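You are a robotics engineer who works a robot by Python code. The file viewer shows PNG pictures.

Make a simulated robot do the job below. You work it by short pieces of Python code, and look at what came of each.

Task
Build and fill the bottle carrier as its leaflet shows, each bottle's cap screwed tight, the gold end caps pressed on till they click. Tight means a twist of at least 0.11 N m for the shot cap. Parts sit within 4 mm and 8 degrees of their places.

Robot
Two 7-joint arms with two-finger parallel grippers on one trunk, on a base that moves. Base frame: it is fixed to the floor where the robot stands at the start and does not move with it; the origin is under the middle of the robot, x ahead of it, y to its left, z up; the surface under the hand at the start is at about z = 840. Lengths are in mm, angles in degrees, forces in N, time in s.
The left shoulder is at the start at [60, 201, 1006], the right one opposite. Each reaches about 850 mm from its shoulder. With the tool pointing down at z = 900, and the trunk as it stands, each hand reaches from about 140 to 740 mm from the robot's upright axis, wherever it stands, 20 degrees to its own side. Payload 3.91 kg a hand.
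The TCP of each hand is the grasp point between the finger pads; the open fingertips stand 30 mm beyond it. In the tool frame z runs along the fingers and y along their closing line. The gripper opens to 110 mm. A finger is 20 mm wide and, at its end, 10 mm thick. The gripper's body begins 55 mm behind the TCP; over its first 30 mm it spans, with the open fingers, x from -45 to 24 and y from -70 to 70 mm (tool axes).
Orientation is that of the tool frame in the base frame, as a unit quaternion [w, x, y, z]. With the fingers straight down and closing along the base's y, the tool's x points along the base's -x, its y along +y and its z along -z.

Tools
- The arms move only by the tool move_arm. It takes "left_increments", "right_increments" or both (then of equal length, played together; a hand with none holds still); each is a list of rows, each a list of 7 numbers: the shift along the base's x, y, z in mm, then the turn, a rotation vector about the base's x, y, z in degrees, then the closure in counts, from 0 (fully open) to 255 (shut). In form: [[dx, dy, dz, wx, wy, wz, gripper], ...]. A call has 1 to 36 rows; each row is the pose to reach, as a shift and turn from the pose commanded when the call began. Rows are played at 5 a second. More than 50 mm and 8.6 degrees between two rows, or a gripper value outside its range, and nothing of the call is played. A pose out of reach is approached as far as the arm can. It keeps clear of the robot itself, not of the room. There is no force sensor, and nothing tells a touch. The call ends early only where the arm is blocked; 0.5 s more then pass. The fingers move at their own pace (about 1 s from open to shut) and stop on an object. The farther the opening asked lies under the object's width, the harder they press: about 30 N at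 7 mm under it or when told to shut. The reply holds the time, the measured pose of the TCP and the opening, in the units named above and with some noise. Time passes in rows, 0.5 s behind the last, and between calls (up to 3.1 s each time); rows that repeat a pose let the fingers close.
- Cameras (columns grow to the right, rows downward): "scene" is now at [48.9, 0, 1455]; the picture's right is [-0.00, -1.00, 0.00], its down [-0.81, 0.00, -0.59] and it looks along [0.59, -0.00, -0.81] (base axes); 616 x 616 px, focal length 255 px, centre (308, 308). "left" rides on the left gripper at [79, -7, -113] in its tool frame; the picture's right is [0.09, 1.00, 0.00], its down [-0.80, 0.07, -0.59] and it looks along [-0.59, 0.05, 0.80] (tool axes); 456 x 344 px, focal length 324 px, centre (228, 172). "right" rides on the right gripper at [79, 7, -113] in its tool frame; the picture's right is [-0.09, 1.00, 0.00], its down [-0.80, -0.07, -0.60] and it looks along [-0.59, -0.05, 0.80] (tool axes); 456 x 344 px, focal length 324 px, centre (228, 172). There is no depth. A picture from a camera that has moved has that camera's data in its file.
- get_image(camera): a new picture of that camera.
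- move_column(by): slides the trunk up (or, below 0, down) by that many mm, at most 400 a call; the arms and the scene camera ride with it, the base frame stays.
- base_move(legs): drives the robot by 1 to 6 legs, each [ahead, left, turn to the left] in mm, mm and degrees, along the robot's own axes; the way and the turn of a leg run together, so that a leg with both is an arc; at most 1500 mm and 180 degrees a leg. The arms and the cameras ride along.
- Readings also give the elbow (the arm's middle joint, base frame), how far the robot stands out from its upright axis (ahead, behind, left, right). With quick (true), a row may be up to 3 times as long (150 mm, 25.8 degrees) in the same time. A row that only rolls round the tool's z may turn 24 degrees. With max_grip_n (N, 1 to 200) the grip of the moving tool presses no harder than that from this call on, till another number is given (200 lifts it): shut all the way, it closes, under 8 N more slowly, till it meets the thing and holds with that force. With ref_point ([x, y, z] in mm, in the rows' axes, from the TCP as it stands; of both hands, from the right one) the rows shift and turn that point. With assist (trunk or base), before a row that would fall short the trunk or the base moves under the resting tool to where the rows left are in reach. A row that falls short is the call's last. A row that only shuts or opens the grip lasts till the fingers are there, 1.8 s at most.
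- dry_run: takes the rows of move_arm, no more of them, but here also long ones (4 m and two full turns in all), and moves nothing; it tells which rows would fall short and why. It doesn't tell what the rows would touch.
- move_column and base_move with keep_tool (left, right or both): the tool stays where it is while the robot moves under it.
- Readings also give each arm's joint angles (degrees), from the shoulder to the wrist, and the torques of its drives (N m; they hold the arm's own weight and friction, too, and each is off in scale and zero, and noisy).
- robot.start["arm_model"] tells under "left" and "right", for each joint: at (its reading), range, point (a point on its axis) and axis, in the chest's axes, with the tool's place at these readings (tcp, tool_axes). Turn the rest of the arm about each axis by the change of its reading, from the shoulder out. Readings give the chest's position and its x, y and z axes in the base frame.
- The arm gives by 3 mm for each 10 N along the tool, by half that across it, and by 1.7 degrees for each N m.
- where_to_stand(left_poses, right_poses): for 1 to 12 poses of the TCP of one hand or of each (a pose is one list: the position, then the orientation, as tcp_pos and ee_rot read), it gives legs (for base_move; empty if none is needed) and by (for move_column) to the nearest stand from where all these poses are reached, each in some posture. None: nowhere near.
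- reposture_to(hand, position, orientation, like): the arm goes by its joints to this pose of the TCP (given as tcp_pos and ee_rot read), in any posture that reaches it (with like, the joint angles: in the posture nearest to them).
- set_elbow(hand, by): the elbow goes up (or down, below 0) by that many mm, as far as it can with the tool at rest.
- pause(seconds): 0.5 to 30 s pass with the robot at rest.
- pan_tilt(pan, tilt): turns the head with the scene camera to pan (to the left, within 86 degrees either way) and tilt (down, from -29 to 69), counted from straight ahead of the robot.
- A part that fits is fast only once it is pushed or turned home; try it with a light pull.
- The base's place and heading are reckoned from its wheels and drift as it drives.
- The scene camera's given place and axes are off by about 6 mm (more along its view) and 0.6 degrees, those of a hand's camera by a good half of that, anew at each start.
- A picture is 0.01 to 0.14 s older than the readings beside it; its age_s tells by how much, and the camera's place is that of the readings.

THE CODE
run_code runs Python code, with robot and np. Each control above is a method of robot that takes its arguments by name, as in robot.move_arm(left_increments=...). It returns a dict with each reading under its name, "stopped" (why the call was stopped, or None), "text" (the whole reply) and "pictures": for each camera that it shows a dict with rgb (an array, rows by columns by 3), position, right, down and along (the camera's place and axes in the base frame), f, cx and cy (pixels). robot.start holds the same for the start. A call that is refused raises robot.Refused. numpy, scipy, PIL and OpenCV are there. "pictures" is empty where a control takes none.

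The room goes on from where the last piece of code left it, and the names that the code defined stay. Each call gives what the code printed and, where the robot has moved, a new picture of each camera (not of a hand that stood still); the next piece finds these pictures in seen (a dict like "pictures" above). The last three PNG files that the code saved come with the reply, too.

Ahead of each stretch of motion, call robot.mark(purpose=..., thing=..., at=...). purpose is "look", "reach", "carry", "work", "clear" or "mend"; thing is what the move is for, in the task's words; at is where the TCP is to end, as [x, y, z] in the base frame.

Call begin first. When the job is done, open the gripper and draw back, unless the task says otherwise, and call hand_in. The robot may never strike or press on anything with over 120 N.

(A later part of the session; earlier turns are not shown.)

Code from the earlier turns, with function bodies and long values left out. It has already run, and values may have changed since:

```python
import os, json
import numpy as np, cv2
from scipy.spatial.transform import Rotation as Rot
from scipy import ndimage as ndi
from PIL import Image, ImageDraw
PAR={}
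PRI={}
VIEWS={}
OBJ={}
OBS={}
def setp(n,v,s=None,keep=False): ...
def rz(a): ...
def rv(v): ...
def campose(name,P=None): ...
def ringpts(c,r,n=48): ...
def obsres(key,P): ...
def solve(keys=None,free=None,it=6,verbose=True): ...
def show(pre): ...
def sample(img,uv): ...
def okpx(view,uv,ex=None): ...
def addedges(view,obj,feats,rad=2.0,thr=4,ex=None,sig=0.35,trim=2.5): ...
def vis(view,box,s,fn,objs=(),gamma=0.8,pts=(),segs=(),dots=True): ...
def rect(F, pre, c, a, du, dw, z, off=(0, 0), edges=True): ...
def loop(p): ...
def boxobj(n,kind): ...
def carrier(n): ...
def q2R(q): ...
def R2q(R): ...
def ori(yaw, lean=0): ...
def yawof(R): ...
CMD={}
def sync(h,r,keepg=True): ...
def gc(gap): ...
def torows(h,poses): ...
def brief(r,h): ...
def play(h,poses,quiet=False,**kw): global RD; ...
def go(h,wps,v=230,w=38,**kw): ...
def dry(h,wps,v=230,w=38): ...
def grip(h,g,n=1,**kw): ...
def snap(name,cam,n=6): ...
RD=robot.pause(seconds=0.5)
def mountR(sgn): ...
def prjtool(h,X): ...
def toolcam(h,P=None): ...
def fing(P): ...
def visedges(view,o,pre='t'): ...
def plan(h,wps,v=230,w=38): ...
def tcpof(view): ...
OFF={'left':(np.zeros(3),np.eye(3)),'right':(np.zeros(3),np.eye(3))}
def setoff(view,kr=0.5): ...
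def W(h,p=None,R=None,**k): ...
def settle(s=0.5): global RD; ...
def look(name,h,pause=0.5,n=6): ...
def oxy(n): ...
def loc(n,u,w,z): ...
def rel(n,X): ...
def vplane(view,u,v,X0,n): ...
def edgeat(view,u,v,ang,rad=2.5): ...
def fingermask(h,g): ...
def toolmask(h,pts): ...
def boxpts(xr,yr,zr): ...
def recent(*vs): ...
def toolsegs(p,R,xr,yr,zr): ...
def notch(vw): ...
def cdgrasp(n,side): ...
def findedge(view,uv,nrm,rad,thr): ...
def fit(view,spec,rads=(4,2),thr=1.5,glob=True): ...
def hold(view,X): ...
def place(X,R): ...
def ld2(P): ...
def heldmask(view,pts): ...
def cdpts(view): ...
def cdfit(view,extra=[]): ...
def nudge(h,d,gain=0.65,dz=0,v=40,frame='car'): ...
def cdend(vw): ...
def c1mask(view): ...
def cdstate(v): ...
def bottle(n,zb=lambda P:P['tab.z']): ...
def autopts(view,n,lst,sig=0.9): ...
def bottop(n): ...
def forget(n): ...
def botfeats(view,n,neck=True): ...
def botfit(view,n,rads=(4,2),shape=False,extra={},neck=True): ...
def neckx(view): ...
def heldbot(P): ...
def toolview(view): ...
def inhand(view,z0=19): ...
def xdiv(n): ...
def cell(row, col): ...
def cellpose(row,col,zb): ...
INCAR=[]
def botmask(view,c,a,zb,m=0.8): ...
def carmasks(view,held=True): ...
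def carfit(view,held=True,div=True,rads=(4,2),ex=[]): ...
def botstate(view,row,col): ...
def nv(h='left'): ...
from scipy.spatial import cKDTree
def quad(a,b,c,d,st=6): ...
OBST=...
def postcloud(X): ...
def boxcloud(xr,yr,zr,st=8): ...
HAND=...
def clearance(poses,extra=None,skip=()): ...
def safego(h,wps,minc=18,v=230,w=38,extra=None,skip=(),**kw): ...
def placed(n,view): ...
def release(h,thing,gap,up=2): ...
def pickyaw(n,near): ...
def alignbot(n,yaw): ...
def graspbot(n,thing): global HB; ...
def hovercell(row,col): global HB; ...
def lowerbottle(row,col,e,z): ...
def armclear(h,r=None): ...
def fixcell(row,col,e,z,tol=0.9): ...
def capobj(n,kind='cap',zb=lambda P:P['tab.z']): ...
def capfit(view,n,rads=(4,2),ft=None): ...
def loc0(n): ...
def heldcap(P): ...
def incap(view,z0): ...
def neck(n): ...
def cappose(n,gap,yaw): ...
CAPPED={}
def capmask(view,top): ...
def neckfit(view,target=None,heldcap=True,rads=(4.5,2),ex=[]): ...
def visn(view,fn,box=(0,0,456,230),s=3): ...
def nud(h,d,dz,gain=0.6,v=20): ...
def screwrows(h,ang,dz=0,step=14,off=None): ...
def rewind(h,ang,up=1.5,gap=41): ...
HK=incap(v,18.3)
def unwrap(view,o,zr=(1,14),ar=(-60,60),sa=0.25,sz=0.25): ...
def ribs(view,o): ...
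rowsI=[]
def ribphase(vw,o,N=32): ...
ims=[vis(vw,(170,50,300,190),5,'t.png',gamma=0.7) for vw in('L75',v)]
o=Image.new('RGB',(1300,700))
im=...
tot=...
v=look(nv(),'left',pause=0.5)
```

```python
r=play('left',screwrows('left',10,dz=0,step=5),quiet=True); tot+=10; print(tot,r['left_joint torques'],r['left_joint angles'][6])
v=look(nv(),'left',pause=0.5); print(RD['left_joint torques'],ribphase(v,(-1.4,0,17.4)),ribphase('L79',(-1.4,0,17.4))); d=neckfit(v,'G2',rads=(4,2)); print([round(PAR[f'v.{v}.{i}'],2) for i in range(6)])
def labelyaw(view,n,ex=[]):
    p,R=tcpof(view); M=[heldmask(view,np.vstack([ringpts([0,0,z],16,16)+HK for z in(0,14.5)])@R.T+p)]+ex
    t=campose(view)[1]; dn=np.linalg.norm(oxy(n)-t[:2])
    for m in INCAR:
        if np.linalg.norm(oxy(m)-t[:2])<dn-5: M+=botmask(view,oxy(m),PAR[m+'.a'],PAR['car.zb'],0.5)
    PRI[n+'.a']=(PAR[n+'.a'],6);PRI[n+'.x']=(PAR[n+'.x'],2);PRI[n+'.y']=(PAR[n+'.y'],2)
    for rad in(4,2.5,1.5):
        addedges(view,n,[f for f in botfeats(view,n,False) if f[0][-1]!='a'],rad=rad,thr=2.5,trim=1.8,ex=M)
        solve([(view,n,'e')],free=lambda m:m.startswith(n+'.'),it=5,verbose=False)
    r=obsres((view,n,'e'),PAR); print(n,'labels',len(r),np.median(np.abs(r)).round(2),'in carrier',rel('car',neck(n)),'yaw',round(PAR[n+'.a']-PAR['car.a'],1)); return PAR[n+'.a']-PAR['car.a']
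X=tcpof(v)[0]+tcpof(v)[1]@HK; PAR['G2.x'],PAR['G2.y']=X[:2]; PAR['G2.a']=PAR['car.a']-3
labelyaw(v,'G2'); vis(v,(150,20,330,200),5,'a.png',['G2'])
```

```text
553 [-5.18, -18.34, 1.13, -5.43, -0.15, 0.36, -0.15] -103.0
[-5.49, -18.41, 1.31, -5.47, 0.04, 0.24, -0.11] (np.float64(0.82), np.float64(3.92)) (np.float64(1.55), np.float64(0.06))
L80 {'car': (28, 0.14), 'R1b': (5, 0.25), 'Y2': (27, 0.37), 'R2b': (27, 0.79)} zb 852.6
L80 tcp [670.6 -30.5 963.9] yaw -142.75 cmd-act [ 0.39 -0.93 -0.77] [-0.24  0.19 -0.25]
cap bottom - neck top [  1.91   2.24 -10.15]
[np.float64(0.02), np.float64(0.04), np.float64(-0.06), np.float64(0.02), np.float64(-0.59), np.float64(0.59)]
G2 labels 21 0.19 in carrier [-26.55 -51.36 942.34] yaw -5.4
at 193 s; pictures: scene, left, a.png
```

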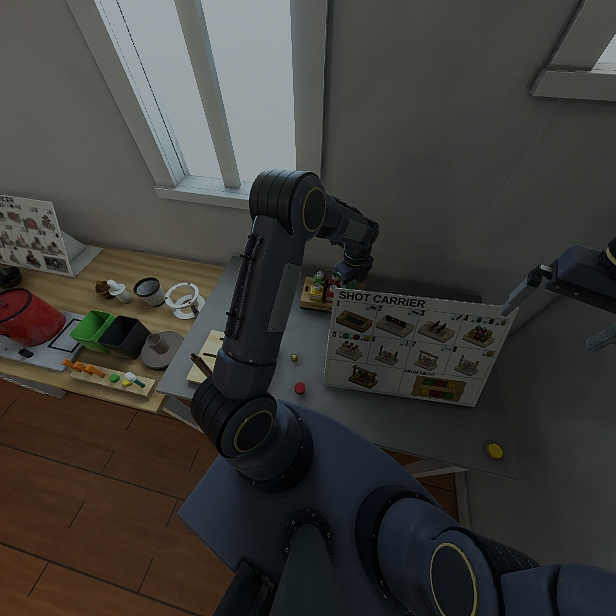

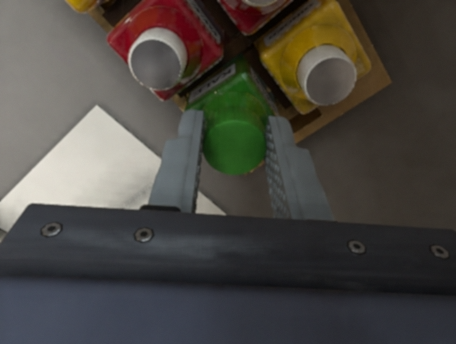

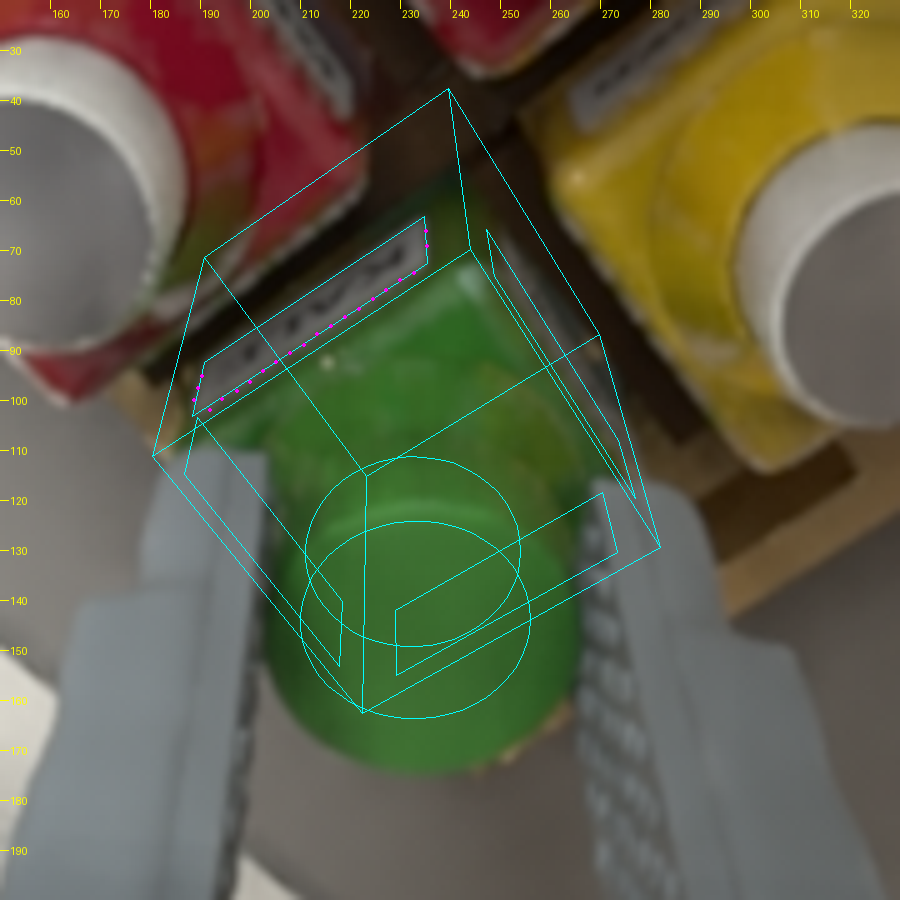

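```python
HK=np.array([-2.0,0,17.6])
r=play('left',[(CMD['left']['p'],CMD['left']['R'],255)]+screwrows('left',12,dz=0,step=4),quiet=True,max_grip_n=18); tot+=12; print(tot,r['left_joint torques'],r['left_joint angles'][6],r['left_finger_gap'])
v=look(nv(),'left',pause=0.5); print(RD['left_joint torques'],ribphase(v,(-2.2,0,17.4)),ribphase('L80',(-2.2,0,17.4))); d=neckfit(v,'G2',rads=(4,2)); print([round(PAR[f'v.{v}.{i}'],2) for i in range(6)])
labelyaw(v,'G2'); visn(v,'a.png')
```

```text
565 [-4.6, -19.33, 1.25, -4.55, -0.21, 0.43, -0.22] -113.0 30.4
[-4.68, -19.02, 0.87, -4.6, -0.18, 0.46, -0.21] (np.float64(0.29), np.float64(-0.22)) (np.float64(0.64), np.float64(3.19))
L81 {'car': (36, 0.19), 'R1b': (3, 0.19), 'Y2': (27, 0.28), 'R2b': (27, 0.67), 'Y1': (6, 0.61)} zb 852.6
L81 tcp [670.5 -31.5 963. ] yaw -154.45 cmd-act [ 0.7  -0.28  0.14] [-0.06  0.26 -0.55]
cap bottom - neck top [  0.7   -0.57 -11.27]
[np.float64(0.04), np.float64(0.05), np.float64(-0.08), np.float64(-0.23), np.float64(-0.75), np.float64(0.44)]
G2 labels 19 0.15 in carrier [-26.23 -51.47 942.34] yaw -5.3
at 195 s; pictures: scene, left, a.png
```

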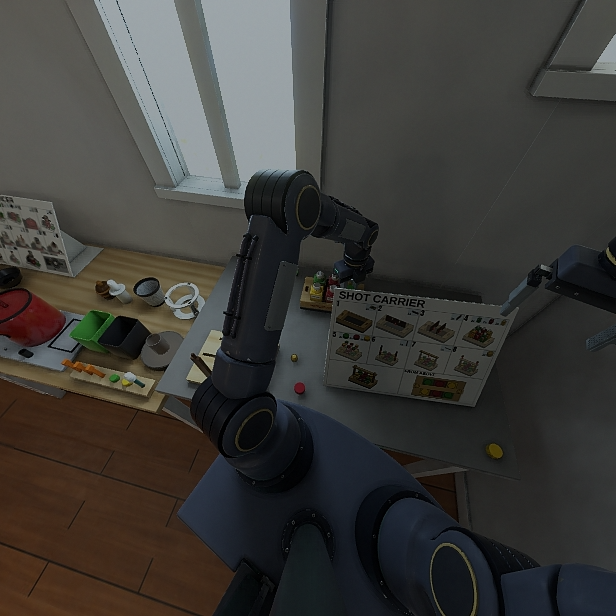

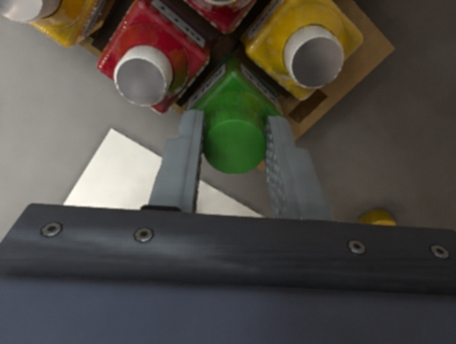

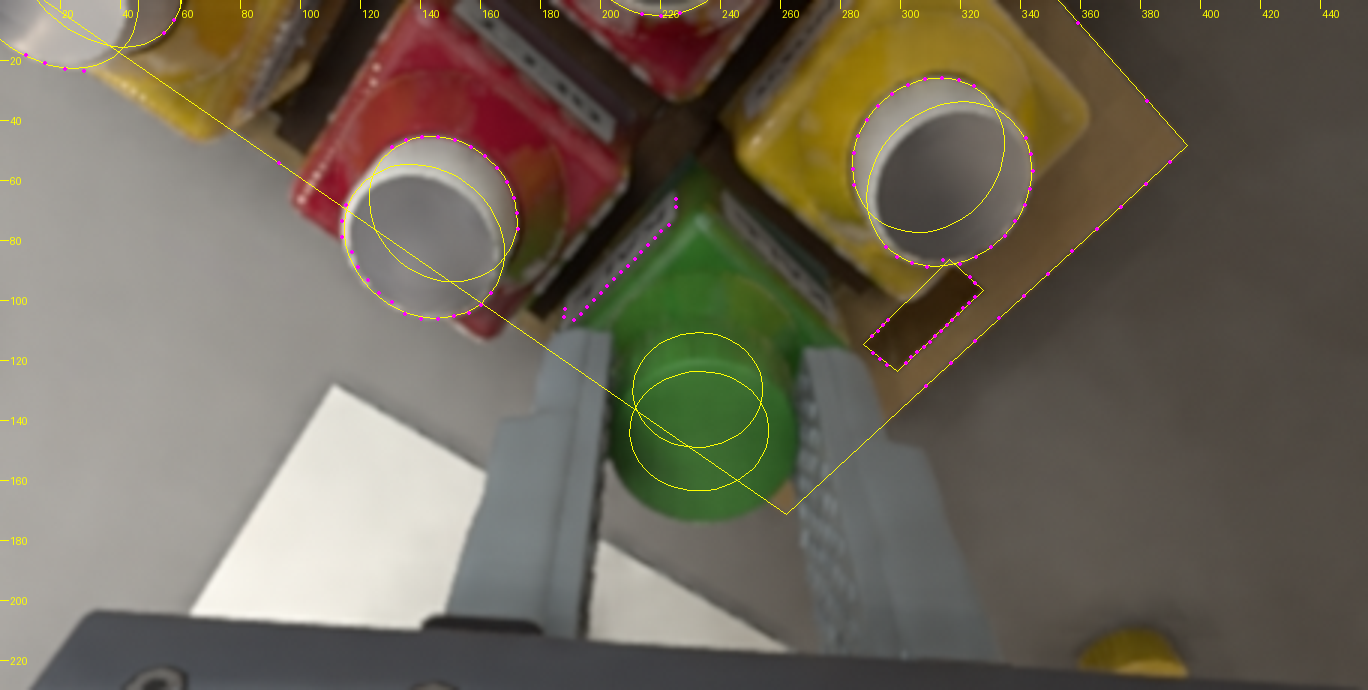

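```python
r=play('left',screwrows('left',-5.3,dz=0.5,step=3),quiet=True); print(r['left_joint torques'][6])
v=look(nv(),'left',pause=0); neckfit(v,rads=(4,2)); PAR['G2.a']=PAR['car.a']-0.5; labelyaw(v,'G2'); CAPPED['G2']=True
p0=release('left','green cap',42,up=1)
tg=loc0('cRf')+[0,0,33]
OFF['left']=(np.array([1.8,0,-0.3]),rv([0,0,0]))
robot.mark(purpose="reach",thing="red cap",at=tg.tolist())
y0=yawof(CMD['left']['R']); print(y0)
safego('left',[dict(p=p0+[0,0,35],v=150,R=ori(y0+8)),dict(p=p0+[20,90,45],g=gc(56),R=ori(-95)),W('left',tg+[-45,-20,120],ori(-25)),W('left',tg+[-8,0,60],ori(-11.5),v=150),W('left',tg+[0,0,28],v=70)],minc=14,w=41)
v=look(nv(),'left'); capfit(v,'cRf')
vis(v,(100,20,380,220),4,'a.png',['cRf'],gamma=0.9)
```

```text
0.0
L82 {'car': (36, 0.14), 'R1b': (2, 0.37), 'Y2': (27, 0.27), 'R2b': (27, 0.53), 'Y1': (2, 0.55)} zb 852.6
L82 tcp [669.9 -31.3 962.5] yaw -149.76 cmd-act [ 1.24 -0.31  1.12] [-0.12  0.19  0.06]
G2 labels 19 0.09 in carrier [-26.61 -51.38 942.34] yaw -0.7
-149.70000000000002
clearance {'leaf': (56, 1), 'wall': (53, 21), 'sill': (16, 21), 'p1': (284, 13), 'p2': (302, 14)}
t=202.0 left p=[811.4, 230.6, 900.0] err=[-0.9, 1.4, 0.2] rerr=[-0.0, -0.1, 0.0] gap=56.2 elbow=[544.9, 184.2, 1273.3]
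   q=[14.4, 58.4, -37.7, 58.9, 17.5, 57.8, -21.9] tq=[-5.44, -24.82, -1.49, -7.13, -0.11, 0.18, 0.03] stopped=None
L83 cRf 34 0.19 [811.31 230.02]
L83 tcp [810.2 231.1 898.9] yaw -11.47 cmd-act [ 2.16 -1.94  0.89] [ 0.1   0.14 -0.03]
tcp-cap [-1.13  1.09 59.81]
at 203 s; pictures: scene, left, a.png
```

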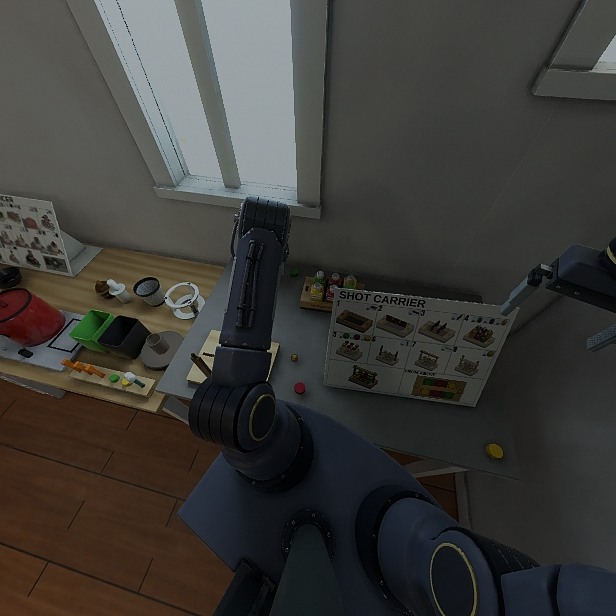

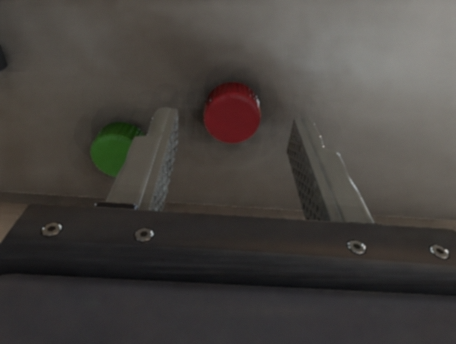

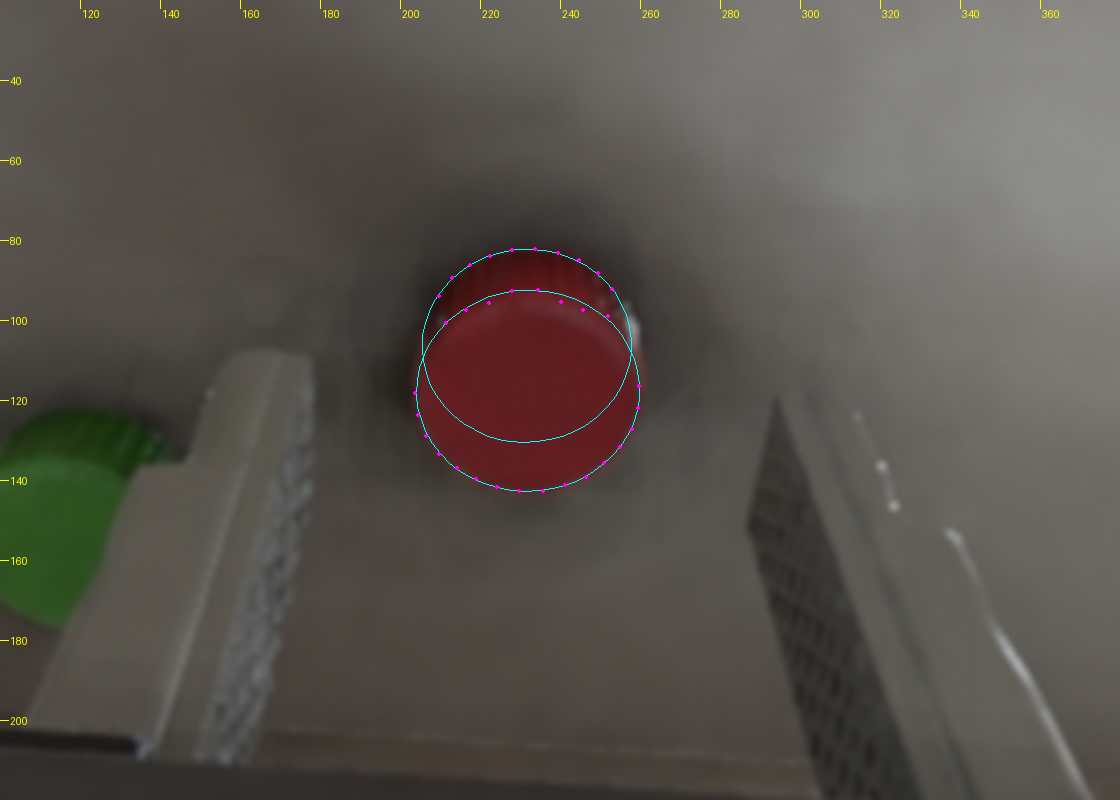

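```python
def graspcap(h,n,z=33):
    global HK
    tg=loc0(n)+[0,0,z]
    go(h,[W(h,tg,v=50)],quiet=True)
    r=grip(h,255,max_grip_n=17); assert 28<r[h+'_finger_gap']<32
    v=look(nv(h),h,pause=0); HK=incap(v,np.clip(tcpof(v)[0][2]-PAR['tab.z']-PAR['cap.h'],17.5,20)); return CMD[h]['p'].copy()
def hovercap(h,n):
    global HK
    v=look(nv(h),h); HK=incap(v,HK[2]); HK[1]=0; d=neckfit(v,n); visn(v,'a.png'); return d
OFF['left']=(np.array([2.0,-0.9,0.3]),rv([0,0,0]))
p0=graspcap('left','cRf')
OFF['left']=(np.array([1.5,-0.5,0]),rv([0,0,0]))
tp,Rp=cappose('R1b',3,120)
robot.mark(purpose="carry",thing="red cap",at=cappose('R1b',-6,120)[0].tolist())
safego('left',[dict(p=p0+[-10,0,50],v=150),dict(p=p0+[-60,-20,135],R=ori(25)),W('left',tp+[0,40,40],ori(105)),W('left',tp+[0,0,22],Rp,v=120),W('left',tp,v=35)],minc=14,w=41)
d=hovercap('left','R1b')
```

```text
t=205.9 left p=[811.7, 230.3, 874.2] err=[-1.6, 1.2, 1.8] rerr=[0.0, 0.1, 0.1] gap=30.0 elbow=[552.9, 186.5, 1255.3]
   q=[15.9, 61.3, -36.7, 57.7, 17.9, 56.0, -21.9] tq=[-5.07, -24.54, -1.25, -6.9, -0.05, 0.12, -0.01] stopped=None
cap in hand 24 0.08 [ 0.35 -0.01 19.32]
clearance {'leaf': (107, 22), 'wall': (47, 22), 'sill': (17, 0), 'p1': (288, 5), 'p2': (303, 3)}
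t=211.4 left p=[726.5, 10.2, 979.1] err=[-2.3, 0.6, 0.2] rerr=[0.2, 0.0, -0.2] gap=30.0 elbow=[437.1, 2.7, 1308.5]
   q=[-26.9, 66.4, -68.8, 71.8, 43.3, 67.4, 117.9] tq=[-5.56, -20.99, -3.43, -5.84, -0.04, 0.12, -0.01] stopped=None
cap in hand 24 0.67 [ 0.62  0.08 18.46]
L85 {'car': (41, 0.66), 'R1b': (6, 0.1), 'G1': (2, 0.32), 'Y2': (27, 0.39), 'Y1': (12, 0.3)} zb 852.6
L85 tcp [726.    8.8 978.8] yaw -240.08 cmd-act [2.84 0.83 0.18] [-0.27  0.09  0.08]
cap bottom - neck top [-1.26 -1.54  3.67]
at 212 s; pictures: scene, left, h.png, a.png
```

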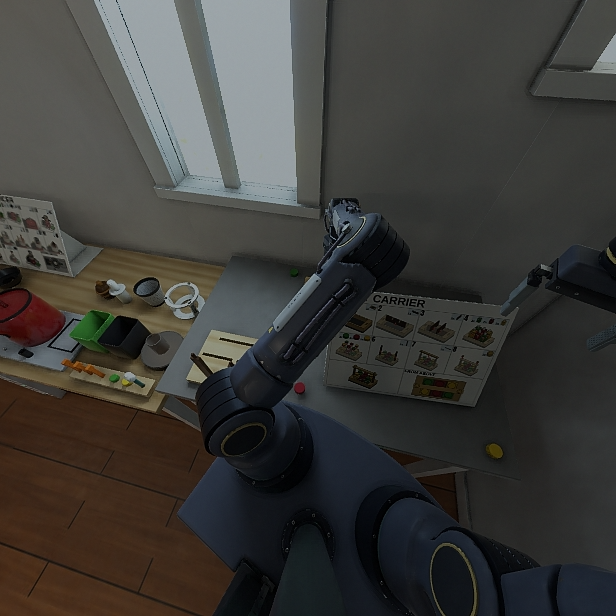

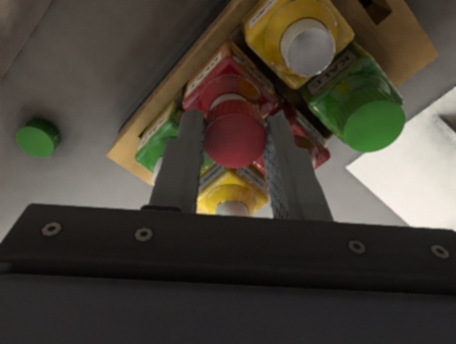

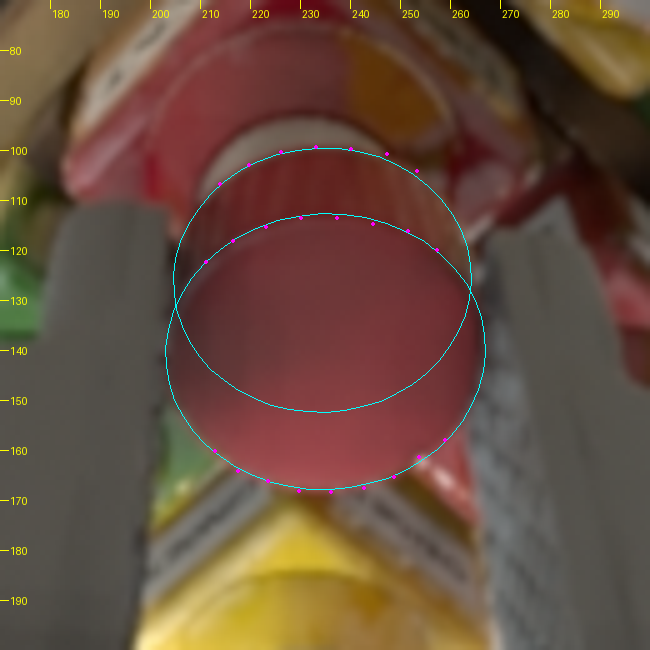

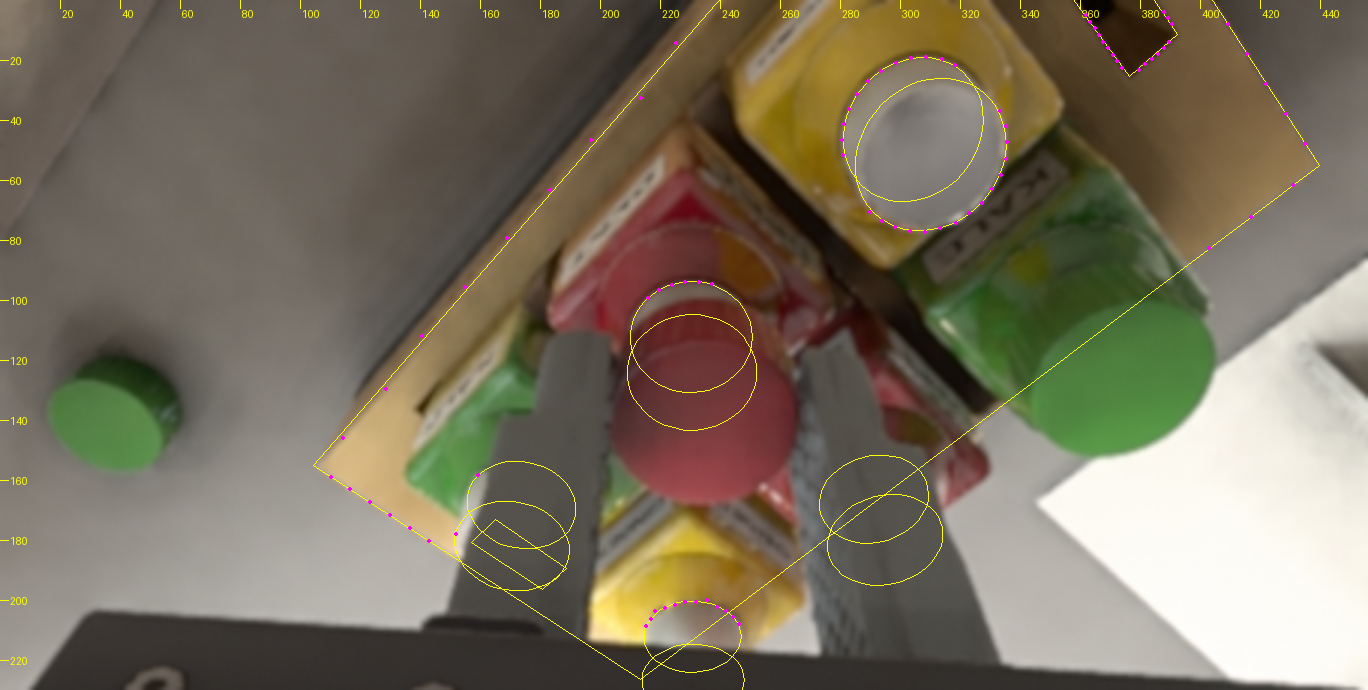

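```python
def carcheck(views):
    sv={k:PAR[k] for k in PAR}; sp={k:PRI[k] for k in('car.x','car.y','car.a')}
    solve([(vw,'car','e') for vw in views],free=lambda m:m in sp or any(m.startswith(f'v.{vw}.') for vw in views),it=6,verbose=False)
    out=[PAR[k]-sv[k] for k in sp]; print('carrier shift',np.round(out,2),[np.median(np.abs(obsres((vw,'car','e'),PAR))).round(2) for vw in views]); PAR.update(sv); return out
carcheck(['L85']);carcheck(['L81','L82']);carcheck(['L67','L68','L69'])
def seatcap(h,n,d):
    global HK
    for i in range(3):
        if np.abs(d[:2]).max()<1.0: break
        go(h,nud(h,-d,min(0,-d[2]+1.2),v=12),quiet=True)
        v=look(nv(h),h); d=neckfit(v,n,rads=(3,2))
    assert np.abs(d[:2]).max()<1.3
    go(h,nud(h,-d,-d[2]-8.5,gain=0.4,v=18),quiet=True)
    v=look(nv(h),h,pause=0); k=incap(v,HK[2]); print('cap moved in hand',k-HK); d=neckfit(v,n,rads=(3,2)); print(brief(RD,h))
    return d
d=seatcap('left','R1b',d)
```

```text
carrier shift [-1.21  0.61 -0.45] [np.float64(0.61)]
carrier shift [ 0.05 -0.72 -0.13] [np.float64(0.17), np.float64(0.15)]
carrier shift [-1.56 -0.28  0.  ] [np.float64(0.25), np.float64(0.28), np.float64(0.23)]
L86 {'car': (43, 0.78), 'Y2': (27, 0.32), 'Y1': (11, 0.32)} zb 852.6
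L86 tcp [727.5   9.2 976.1] yaw -240.09 cmd-act [2.05 1.29 0.4 ] [-0.16  0.09  0.09]
cap bottom - neck top [ 0.29 -1.12  0.98]
L87 {'car': (42, 0.72), 'R1b': (3, 0.21), 'Y2': (27, 0.4), 'Y1': (11, 0.49)} zb 852.6
L87 tcp [727.2  10.5 975.2] yaw -239.97 cmd-act [2.15 0.72 1.24] [-0.24 -0.01 -0.03]
cap bottom - neck top [0.05 0.05 0.14]
cap in hand 24 0.85 [ 0.9  -0.13 17.81]
cap moved in hand [ 0.27 -0.13 -0.66]
L88 {'car': (43, 0.48), 'Y2': (27, 0.49), 'Y1': (5, 0.69)} zb 852.6
L88 tcp [728.5  10.4 970.5] yaw -240.28 cmd-act [ 0.83  0.79 -2.68] [-0.08  0.09  0.28]
cap bottom - neck top [ 1.39 -0.09 -4.58]
t=215.5 left p=[727.6, 11.3, 970.6] err=[-1.8, 0.1, 2.8] rerr=[0.0, -0.2, -0.2] gap=30.0 elbow=[439.2, 4.5, 1301.5]
   q=[-26.1, 67.0, -68.2, 71.8, 43.7, 66.4, 117.6] tq=[-5.2, -18.3, -2.86, -4.8, -0.06, 0.0, 0.02] stopped=None
at 215 s; pictures: scene, left, h.png
```

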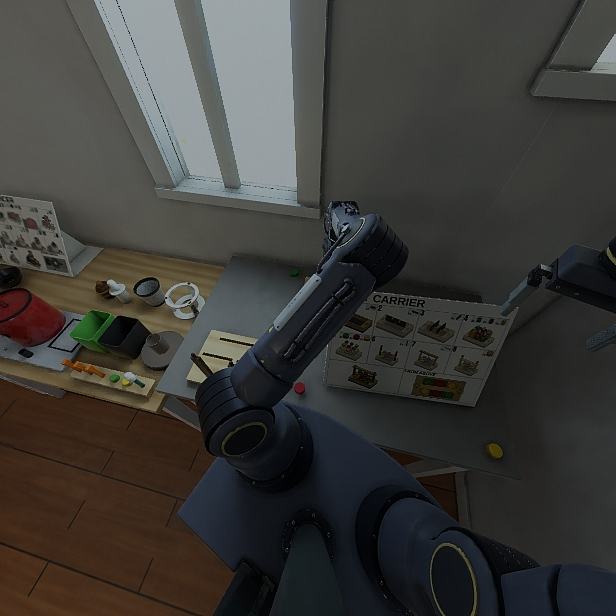

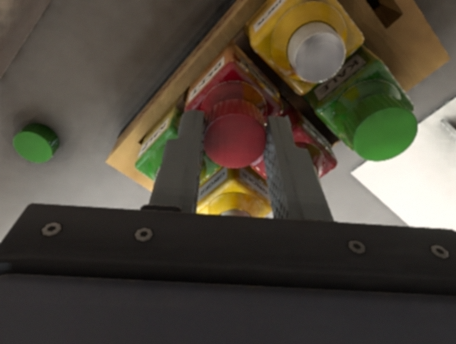

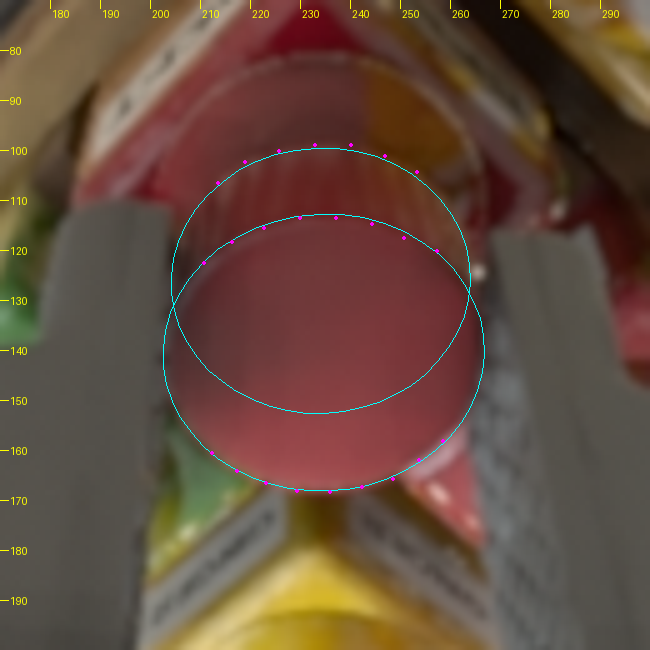

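```python
def ramp(h,ang,dz,step=17):
    c=CMD[h]; off=HK*[1,1,0]; C=c['p']+c['R']@off; n=int(np.ceil(abs(ang)/step))+1; w=np.ones(n); w[0]=w[-1]=0.5; s=np.cumsum(w)/w.sum()
    return [(C-rz(-ang*t)@c['R']@off+[0,0,dz*t],rz(-ang*t)@c['R'],c['g']) for t in s]
def turn(h,ang,dz,minc=12,**kw):
    rows=ramp(h,ang,dz); assert clearance(rows)>minc
    t=robot.dry_run(**{h+'_increments':torows(h,rows)})['text']; assert 'every row is in reach' in t,t
    return play(h,rows,**kw)
def capcentre(h,n,v):
    # cap centre in the tool frame, at the known height
    z=HK[2]; PRI['K.z']=(z,0.15); nn=toolview(v)
    for k,x in dict(x=0,y=0,z=z).items(): PAR['K.'+k]=x
    for rad in(6,2):
        addedges(nn,'K',[['top',-55,55],['top',130,230]],rad=rad,thr=1.2)
        solve([(nn,'K','e')],free=lambda m:m in('K.x','K.y'),it=5,verbose=False)
    r=obsres((nn,'K','e'),PAR); del OBS[(nn,'K','e')]; print('cap x',round(PAR['K.x'],2),len(r),np.median(np.abs(r)).round(2)); return np.array([np.clip(PAR['K.x'],-2.5,2.5),0,z])
def tighten(h,n,s1=290,back=290,s2=200,maxs2=300,sign=-1):
    global HK
    r=turn(h,s1,-s1/110); z1=r[h+'_tcp_pos'][2]; tot=s1
    v=look(nv(h),h,pause=0); d=neckfit(v,n,rads=(4,2))
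    assert sign*r[h+'_joint torques'][6]<0.13
    # wind back over the cap's axis
    c=CMD[h]; C=c['p']+c['R']@(HK*[1,1,0]); k=int(np.ceil(back/22)); up=np.clip(-OFF[h][0][2],0,2.5)
    rows=[(c['p']+[0,0,up],c['R'],gc(41))]+[(c['p']+(C-c['p'])*min(1,i/4)+[0,0,up],rz(back*i/k)@c['R'],gc(41)) for i in range(1,k+1)]
    assert clearance(rows)>12
    play(h,rows,quiet=True); grip(h,255,quiet=True)
    v=look(nv(h),h,pause=0); HK=capcentre(h,n,v)
    r=turn(h,s2,-s2/100,quiet=True); tot+=s2; done=s2
    while True:
        tq=sign*r[h+'_joint torques'][6]; print(tot,'torque',tq,'z',r[h+'_tcp_pos'][2],'j7',r[h+'_joint angles'][6])
        if tq>=0.19 or done>=maxs2: break
        a=min(maxs2-done,24 if tq<0.09 else 12); rows=screwrows(h,a,dz=-a/200,step=12); assert clearance(rows)>12
        r=play(h,rows,quiet=True); tot+=a; done+=a
    v=look(nv(h),h,pause=0.5); print('torque again',sign*RD[h+'_joint torques'][6]); neckfit(v,n,rads=(4,2))
    X=tcpof(v)[0]+tcpof(v)[1]@HK; PAR[n+'.x'],PAR[n+'.y']=X[:2]; PAR[n+'.a']=PAR['car.a']-5
    a=labelyaw(v,n); vis(v,(130,10,350,210),5,'a.png',[n]); return a
robot.mark(purpose="work",thing="red cap",at=(neck('R1b')+[0,0,22]).tolist())
HK=np.array([0.5,0,19.2])
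a=tighten('left','R1b')
```

```text
clearance {'leaf': (77, 8), 'wall': (29, 18), 'sill': (16, 18), 'p1': (330, 10), 'p2': (381, 11)}
Traceback (most recent call last):
  File "code83", line 39, in <module>
    a=tighten('left','R1b')
  File "code83", line 19, in tighten
    r=turn(h,s1,-s1/110); z1=r[h+'_tcp_pos'][2]; tot=s1
  File "code83", line 7, in turn
    t=robot.dry_run(**{h+'_increments':torows(h,rows)})['text']; assert 'every row is in reach' in t,t
                                                                        ^^^^^^^^^^^^^^^^^^^^^^^^^^^^
AssertionError: left hand would fall short: row 12, 13, 14, 15, 16, 17, 18 (row 12: joint 7 at its end (1 is at the shoulder); short by 1.0 mm and 107.0 degrees; another posture of the arm reaches the last pose; with assist the robot looks for a place from which the rows are in reach)
at 215 s; pictures: scene
```

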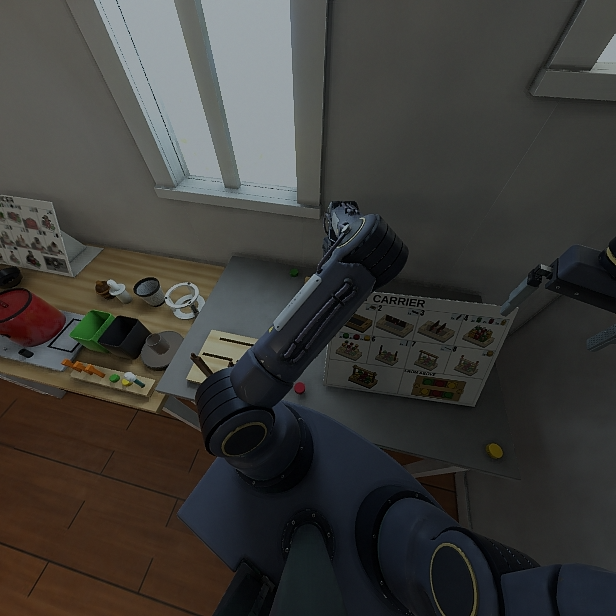

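```python
def torows(h,poses):
    c=CMD[h]; out=[]; prev=np.zeros(3)
    for p,R,g in poses:
        w=np.degrees(Rot.from_matrix(R@c['R'].T).as_rotvec()); a=np.linalg.norm(w)
        if a>1e-6: w=min([w+w/a*360*k for k in(-1,0,1)],key=lambda x:np.linalg.norm(x-prev))
        prev=w; out.append([float(x) for x in list(p-c['p'])+list(w)]+[int(round(g))])
    return out
a=tighten('left','R1b')
```

```text
clearance {'leaf': (77, 8), 'wall': (29, 18), 'sill': (16, 18), 'p1': (330, 10), 'p2': (381, 11)}
t=219.6 left p=[728.7, 10.4, 969.0] err=[-0.4, -0.2, 3.8] rerr=[-0.1, 0.1, 0.2] gap=30.0 elbow=[505.9, 162.2, 1337.1]
   q=[2.4, 48.6, -6.0, 71.8, -18.0, 58.7, -136.1] tq=[-3.55, -18.26, 0.48, -3.85, -0.3, 0.06, -0.03] stopped=None
L89 {'car': (69, 0.24), 'G1': (27, 0.36), 'Y2': (16, 0.36), 'R2b': (5, 0.16), 'Y1': (27, 0.42)} zb 852.6
L89 tcp [728.6  10.7 968.3] yaw -169.7 cmd-act [ 0.5  -0.1  -3.06] [-0.03 -0.07 -0.3 ]
cap bottom - neck top [ 1.6   0.9  -7.57]
clearance {'leaf': (76, 7), 'wall': (29, 0), 'sill': (16, 0), 'p1': (330, 7), 'p2': (381, 5)}
cap x 0.34 17 0.43
clearance {'leaf': (76, 8), 'wall': (57, 0), 'sill': (48, 2), 'p1': (330, 10), 'p2': (382, 9)}
490 torque 0.05 z 967.6 j7 -57.2
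clearance {'leaf': (121, 1), 'wall': (68, 0), 'sill': (61, 0), 'p1': (361, 0), 'p2': (398, 0)}
514 torque 0.05 z 967.4 j7 -79.0
clearance {'leaf': (109, 1), 'wall': (65, 1), 'sill': (27, 1), 'p1': (366, 0), 'p2': (419, 0)}
538 torque 0.09 z 968.6 j7 -99.3
clearance {'leaf': (109, 0), 'wall': (49, 0), 'sill': (17, 0), 'p1': (363, 0), 'p2': (422, 0)}
550 torque 0.16 z 968.6 j7 -109.5
clearance {'leaf': (115, 0), 'wall': (37, 0), 'sill': (21, 0), 'p1': (357, 0), 'p2': (415, 0)}
562 torque 0.22 z 968.6 j7 -119.9
torque again 0.21
L91 {'car': (60, 0.35), 'G1': (27, 0.67), 'Y1': (27, 0.56)} zb 852.6
L91 tcp [729.3  11.  967.5] yaw -151.7 cmd-act [ 0.2  -0.78 -2.13] [-0.26 -0.39 -0.3 ]
cap bottom - neck top [ 1.97  1.35 -8.36]
R1b labels 21 0.44 in carrier [ 25.04  -0.17 942.34] yaw -5.7
at 231 s; pictures: scene, left, a.png
```

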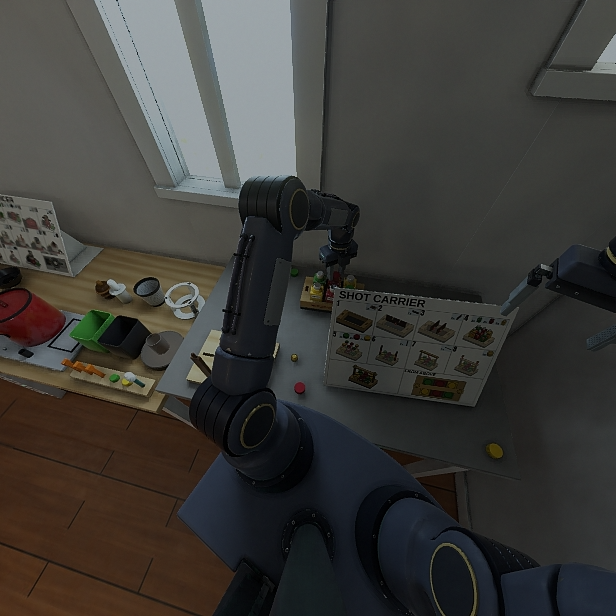

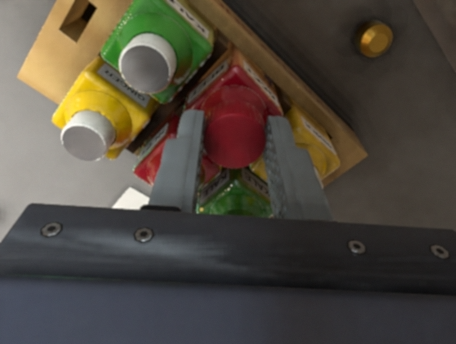

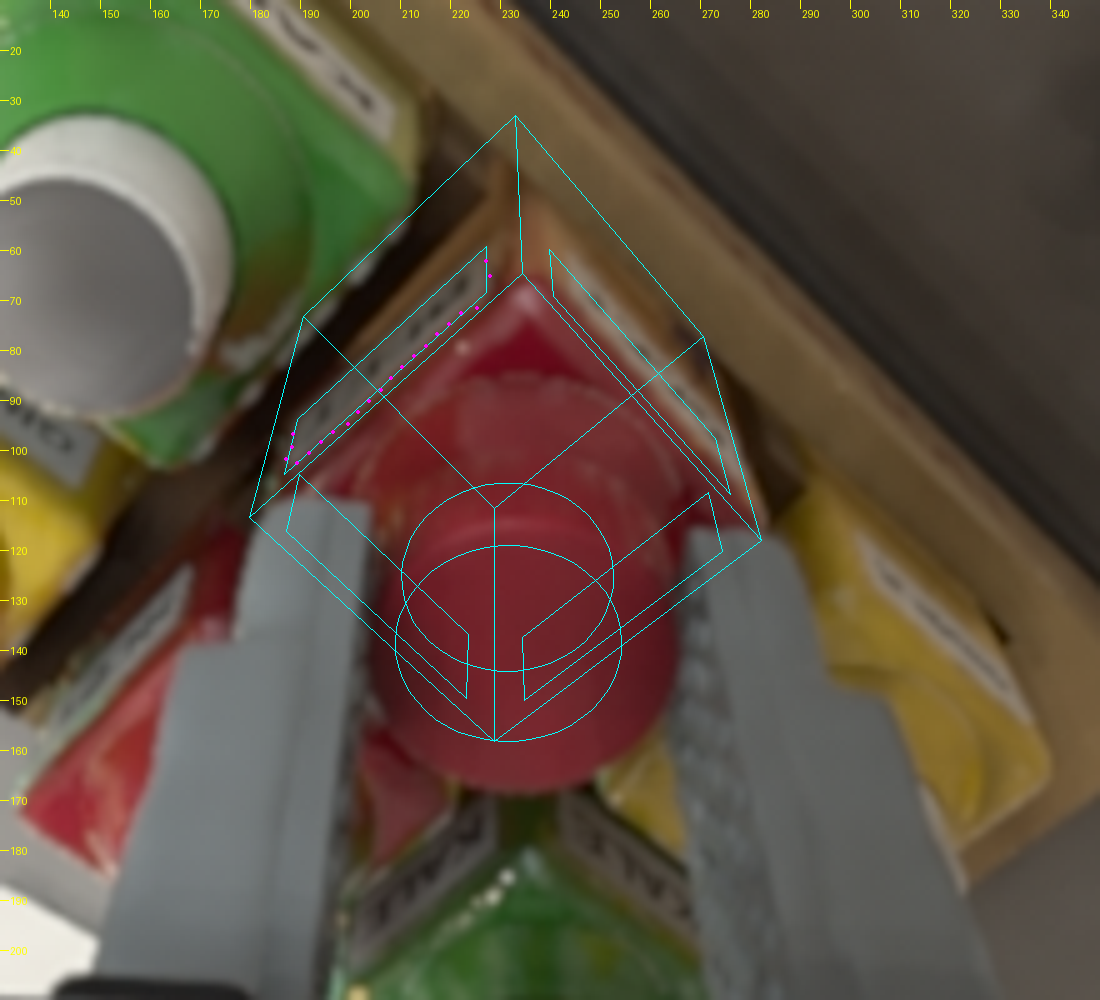

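```python
def square(h,n,a,row,col):
    v0=[k for k in VIEWS if k[0]==('L' if h=='left' else 'R')][-1]; p,R=tcpof(v0); X=p+R@HK
    e=np.clip((loc('car',*cell(row,col),X[2])-X)*0.6,-1.5,1.5)
    rows=screwrows(h,float(np.clip(a,-7,-3.5)),dz=0.8,step=3); rows=[(p+e*(i+1)/len(rows),R,g) for i,(p,R,g) in enumerate(rows)]
    r=play(h,rows,quiet=True); v=look(nv(h),h,pause=0); neckfit(v,rads=(4,2)); PAR[n+'.a']=PAR['car.a']-0.5; print('torque',r[h+'_joint torques'][6]); labelyaw(v,n); CAPPED[n]=True
square('left','R1b',a,1,0)
T={k:cKDTree(C) for k,C in OBST.items()}
def clr(p,R): return {k:round(T[k].query(HAND@R.T+p)[0].min()) for k in('leaf','wall','sill')}
for lean in(0,-8):
    print('lean',lean,[(y,min(clr(neck('G1')+[0,0,3]-ori(y,lean)@[0,0,19],ori(y,lean)).values())) for y in(165,155,145,135,120,0,-110,-120,-130,-140,-150)])
for lean in(-5,-8,-11):
    R=ori(-11.5,lean); print(lean,clr(loc0('cGf')+[0,0,8]-R@[0,0,26],R),clr(loc0('cGf')+[0,0,38]-R@[0,0,26],R))
```

```text
L92 {'car': (36, 0.25), 'G1': (27, 0.64), 'R2b': (5, 0.06), 'Y1': (27, 0.45)} zb 852.6
L92 tcp [727.9  10.  967.4] yaw -146.59 cmd-act [ 0.27 -0.41 -1.28] [-0.24 -0.05  0.31]
torque 0.05
Traceback (most recent call last):
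  File "code85", line 7, in <module>
    square('left','R1b',a,1,0)
    ~~~~~~^^^^^^^^^^^^^^^^^^^^
  File "code85", line 6, in square
    r=play(h,rows,quiet=True); v=look(nv(h),h,pause=0); neckfit(v,rads=(4,2)); PAR[n+'.a']=PAR['car.a']-0.5; print('torque',r[h+'_joint torques'][6]); labelyaw(v,n); CAPPED[n]=True
                                                                                                                                                       ~~~~~~~~^^^^^
  File "code78", line 12, in labelyaw
    solve([(view,n,'e')],free=lambda m:m.startswith(n+'.'),it=5,verbose=False)
    ~~~~~^^^^^^^^^^^^^^^^^^^^^^^^^^^^^^^^^^^^^^^^^^^^^^^^^^^^^^^^^^^^^^^^^^^^^
ValueError: zero-size array to reduction operation maximum which has no identity
at 232 s; pictures: scene, left
```

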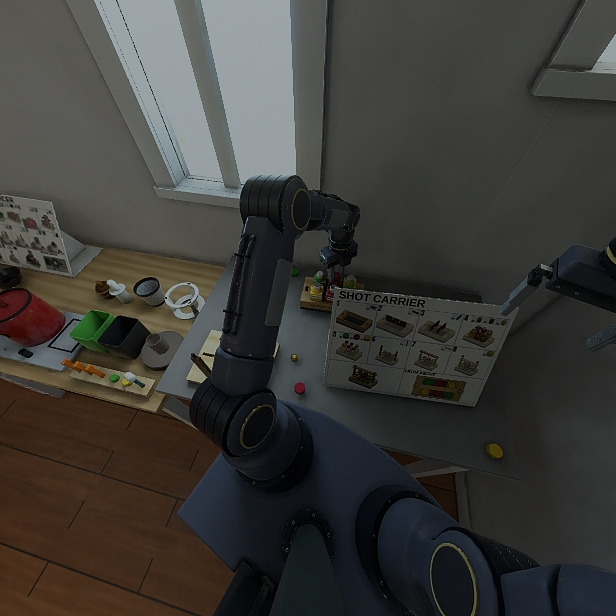

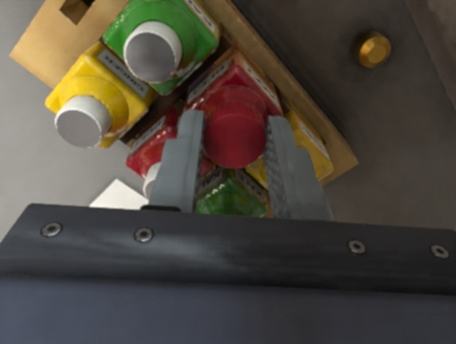

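```python
def botfeats(view,n,neck=True):
    F=OBJ[n](PAR); t=campose(view)[1]; ft=[]
    for i in range(4):
        nr=rz(PAR[n+'.a']+90*i)@[-1,0,0]; d=t-F[f'L{i}a']; c=d@nr/np.linalg.norm(d)
        if c>0.13: ft+=[(f'L{i}{p}',f'L{i}{q}') for p,q in('ab','bc','cd','da')]
    if neck: ft+=[['top',-100,100],['nb',120,240]]
    return ft
_solve=solve
def solve(keys=None,**kw):
    if keys is not None and not any(len(OBS[k]) for k in keys): print('nothing to fit'); return
    return _solve(keys,**kw)
labelyaw('L92','R1b'); CAPPED['R1b']=True; vis('L92',(130,10,350,210),5,'a.png',['R1b'])
T={k:cKDTree(C) for k,C in OBST.items()}
def clr(p,R): return {k:round(T[k].query(HAND@R.T+p)[0].min()) for k in('leaf','wall','sill')}
for lean in(0,-8):
    print('lean',lean,[(y,min(clr(neck('G1')+[0,0,3]-ori(y,lean)@[0,0,19],ori(y,lean)).values())) for y in(165,155,145,135,120,0,-110,-120,-130,-140,-150)])
for lean in(-5,-8,-11):
    R=ori(-11.5,lean); print(lean,clr(loc0('cGf')+[0,0,8]-R@[0,0,26],R),clr(loc0('cGf')+[0,0,38]-R@[0,0,26],R))
```

```text
R1b labels 39 0.58 in carrier [ 25.37  -0.62 942.34] yaw 0.9
lean 0 [(165, 5), (155, 22), (145, 33), (135, 38), (120, 43), (0, 62), (-110, 42), (-120, 44), (-130, 29), (-140, 16), (-150, 6)]
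lean -8 [(165, 3), (155, 11), (145, 14), (135, 20), (120, 36), (0, 64), (-110, 38), (-120, 33), (-130, 18), (-140, 3), (-150, 2)]
-5 {'leaf': 219, 'wall': 35, 'sill': 7} {'leaf': 208, 'wall': 35, 'sill': 5}
-8 {'leaf': 217, 'wall': 41, 'sill': 18} {'leaf': 205, 'wall': 41, 'sill': 14}
-11 {'leaf': 215, 'wall': 47, 'sill': 30} {'leaf': 203, 'wall': 47, 'sill': 24}
at 232 s; pictures: a.png
```

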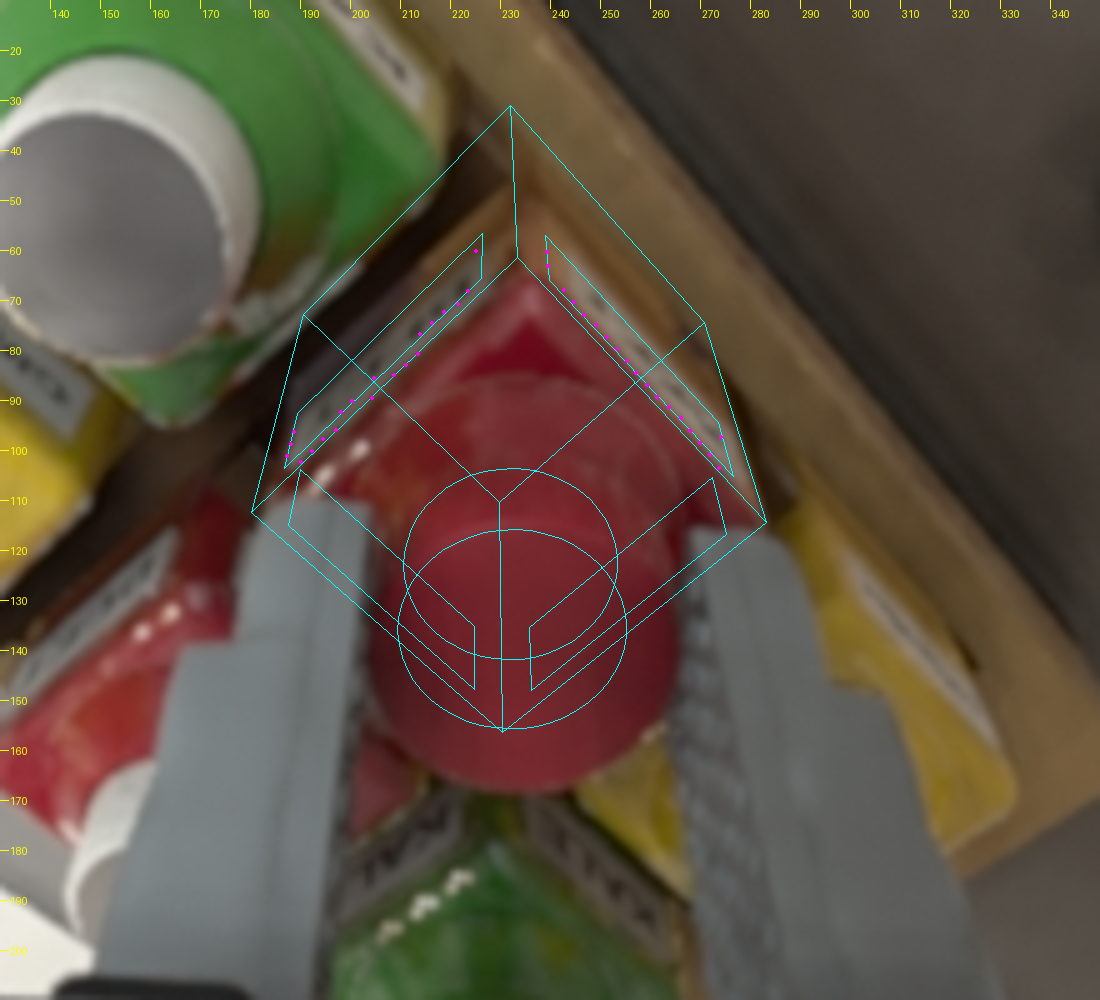

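```python
p0=release('left','red cap',42,up=1)
Rg=ori(-11.5,-8); tg=loc0('cGf')+[0,0,8]-Rg@[0,0,26]
OFF['left']=(np.array([1.9,-0.8,0.2]),rv([0,0,0]))
robot.mark(purpose="reach",thing="green cap",at=tg.tolist())
y0=yawof(CMD['left']['R']); print(y0,tg)
safego('left',[dict(p=p0+[-5,0,35],v=150,R=ori(y0+12)),dict(p=p0+[0,70,45],g=gc(56),R=ori(-70,-4)),W('left',tg+[-40,0,110],ori(-20,-8)),W('left',tg+[-14,3,55],Rg,v=120),W('left',tg+[-4,1,28],v=60)],minc=14,w=41)
v=look(nv(),'left'); capfit(v,'cGf')
vis(v,(100,20,380,220),4,'a.png',['cGf'],gamma=0.9)
```

```text
-146.28493722317074 [824.17 159.4  872.84]
clearance {'leaf': (102, 2), 'wall': (43, 21), 'sill': (16, 21), 'p1': (295, 13), 'p2': (321, 15)}
t=237.9 left p=[820.1, 162.4, 901.8] err=[-2.0, 2.8, 0.8] rerr=[0.2, -0.1, 0.0] gap=56.3 elbow=[534.4, 151.7, 1287.7]
   q=[7.0, 57.9, -37.0, 64.6, 18.3, 46.9, -16.7] tq=[-5.58, -24.35, -1.14, -6.57, -0.03, -0.03, -0.02] stopped=None
L93 cGf 34 0.62 [827.78 159.08]
L93 tcp [819.4 161.3 901.1] yaw -11.45 cmd-act [ 2.62 -1.68 -0.05] [-0.13  0.17 -0.05]
tcp-cap [-8.34  2.2  62.  ]
at 238 s; pictures: scene, left, a.png
```

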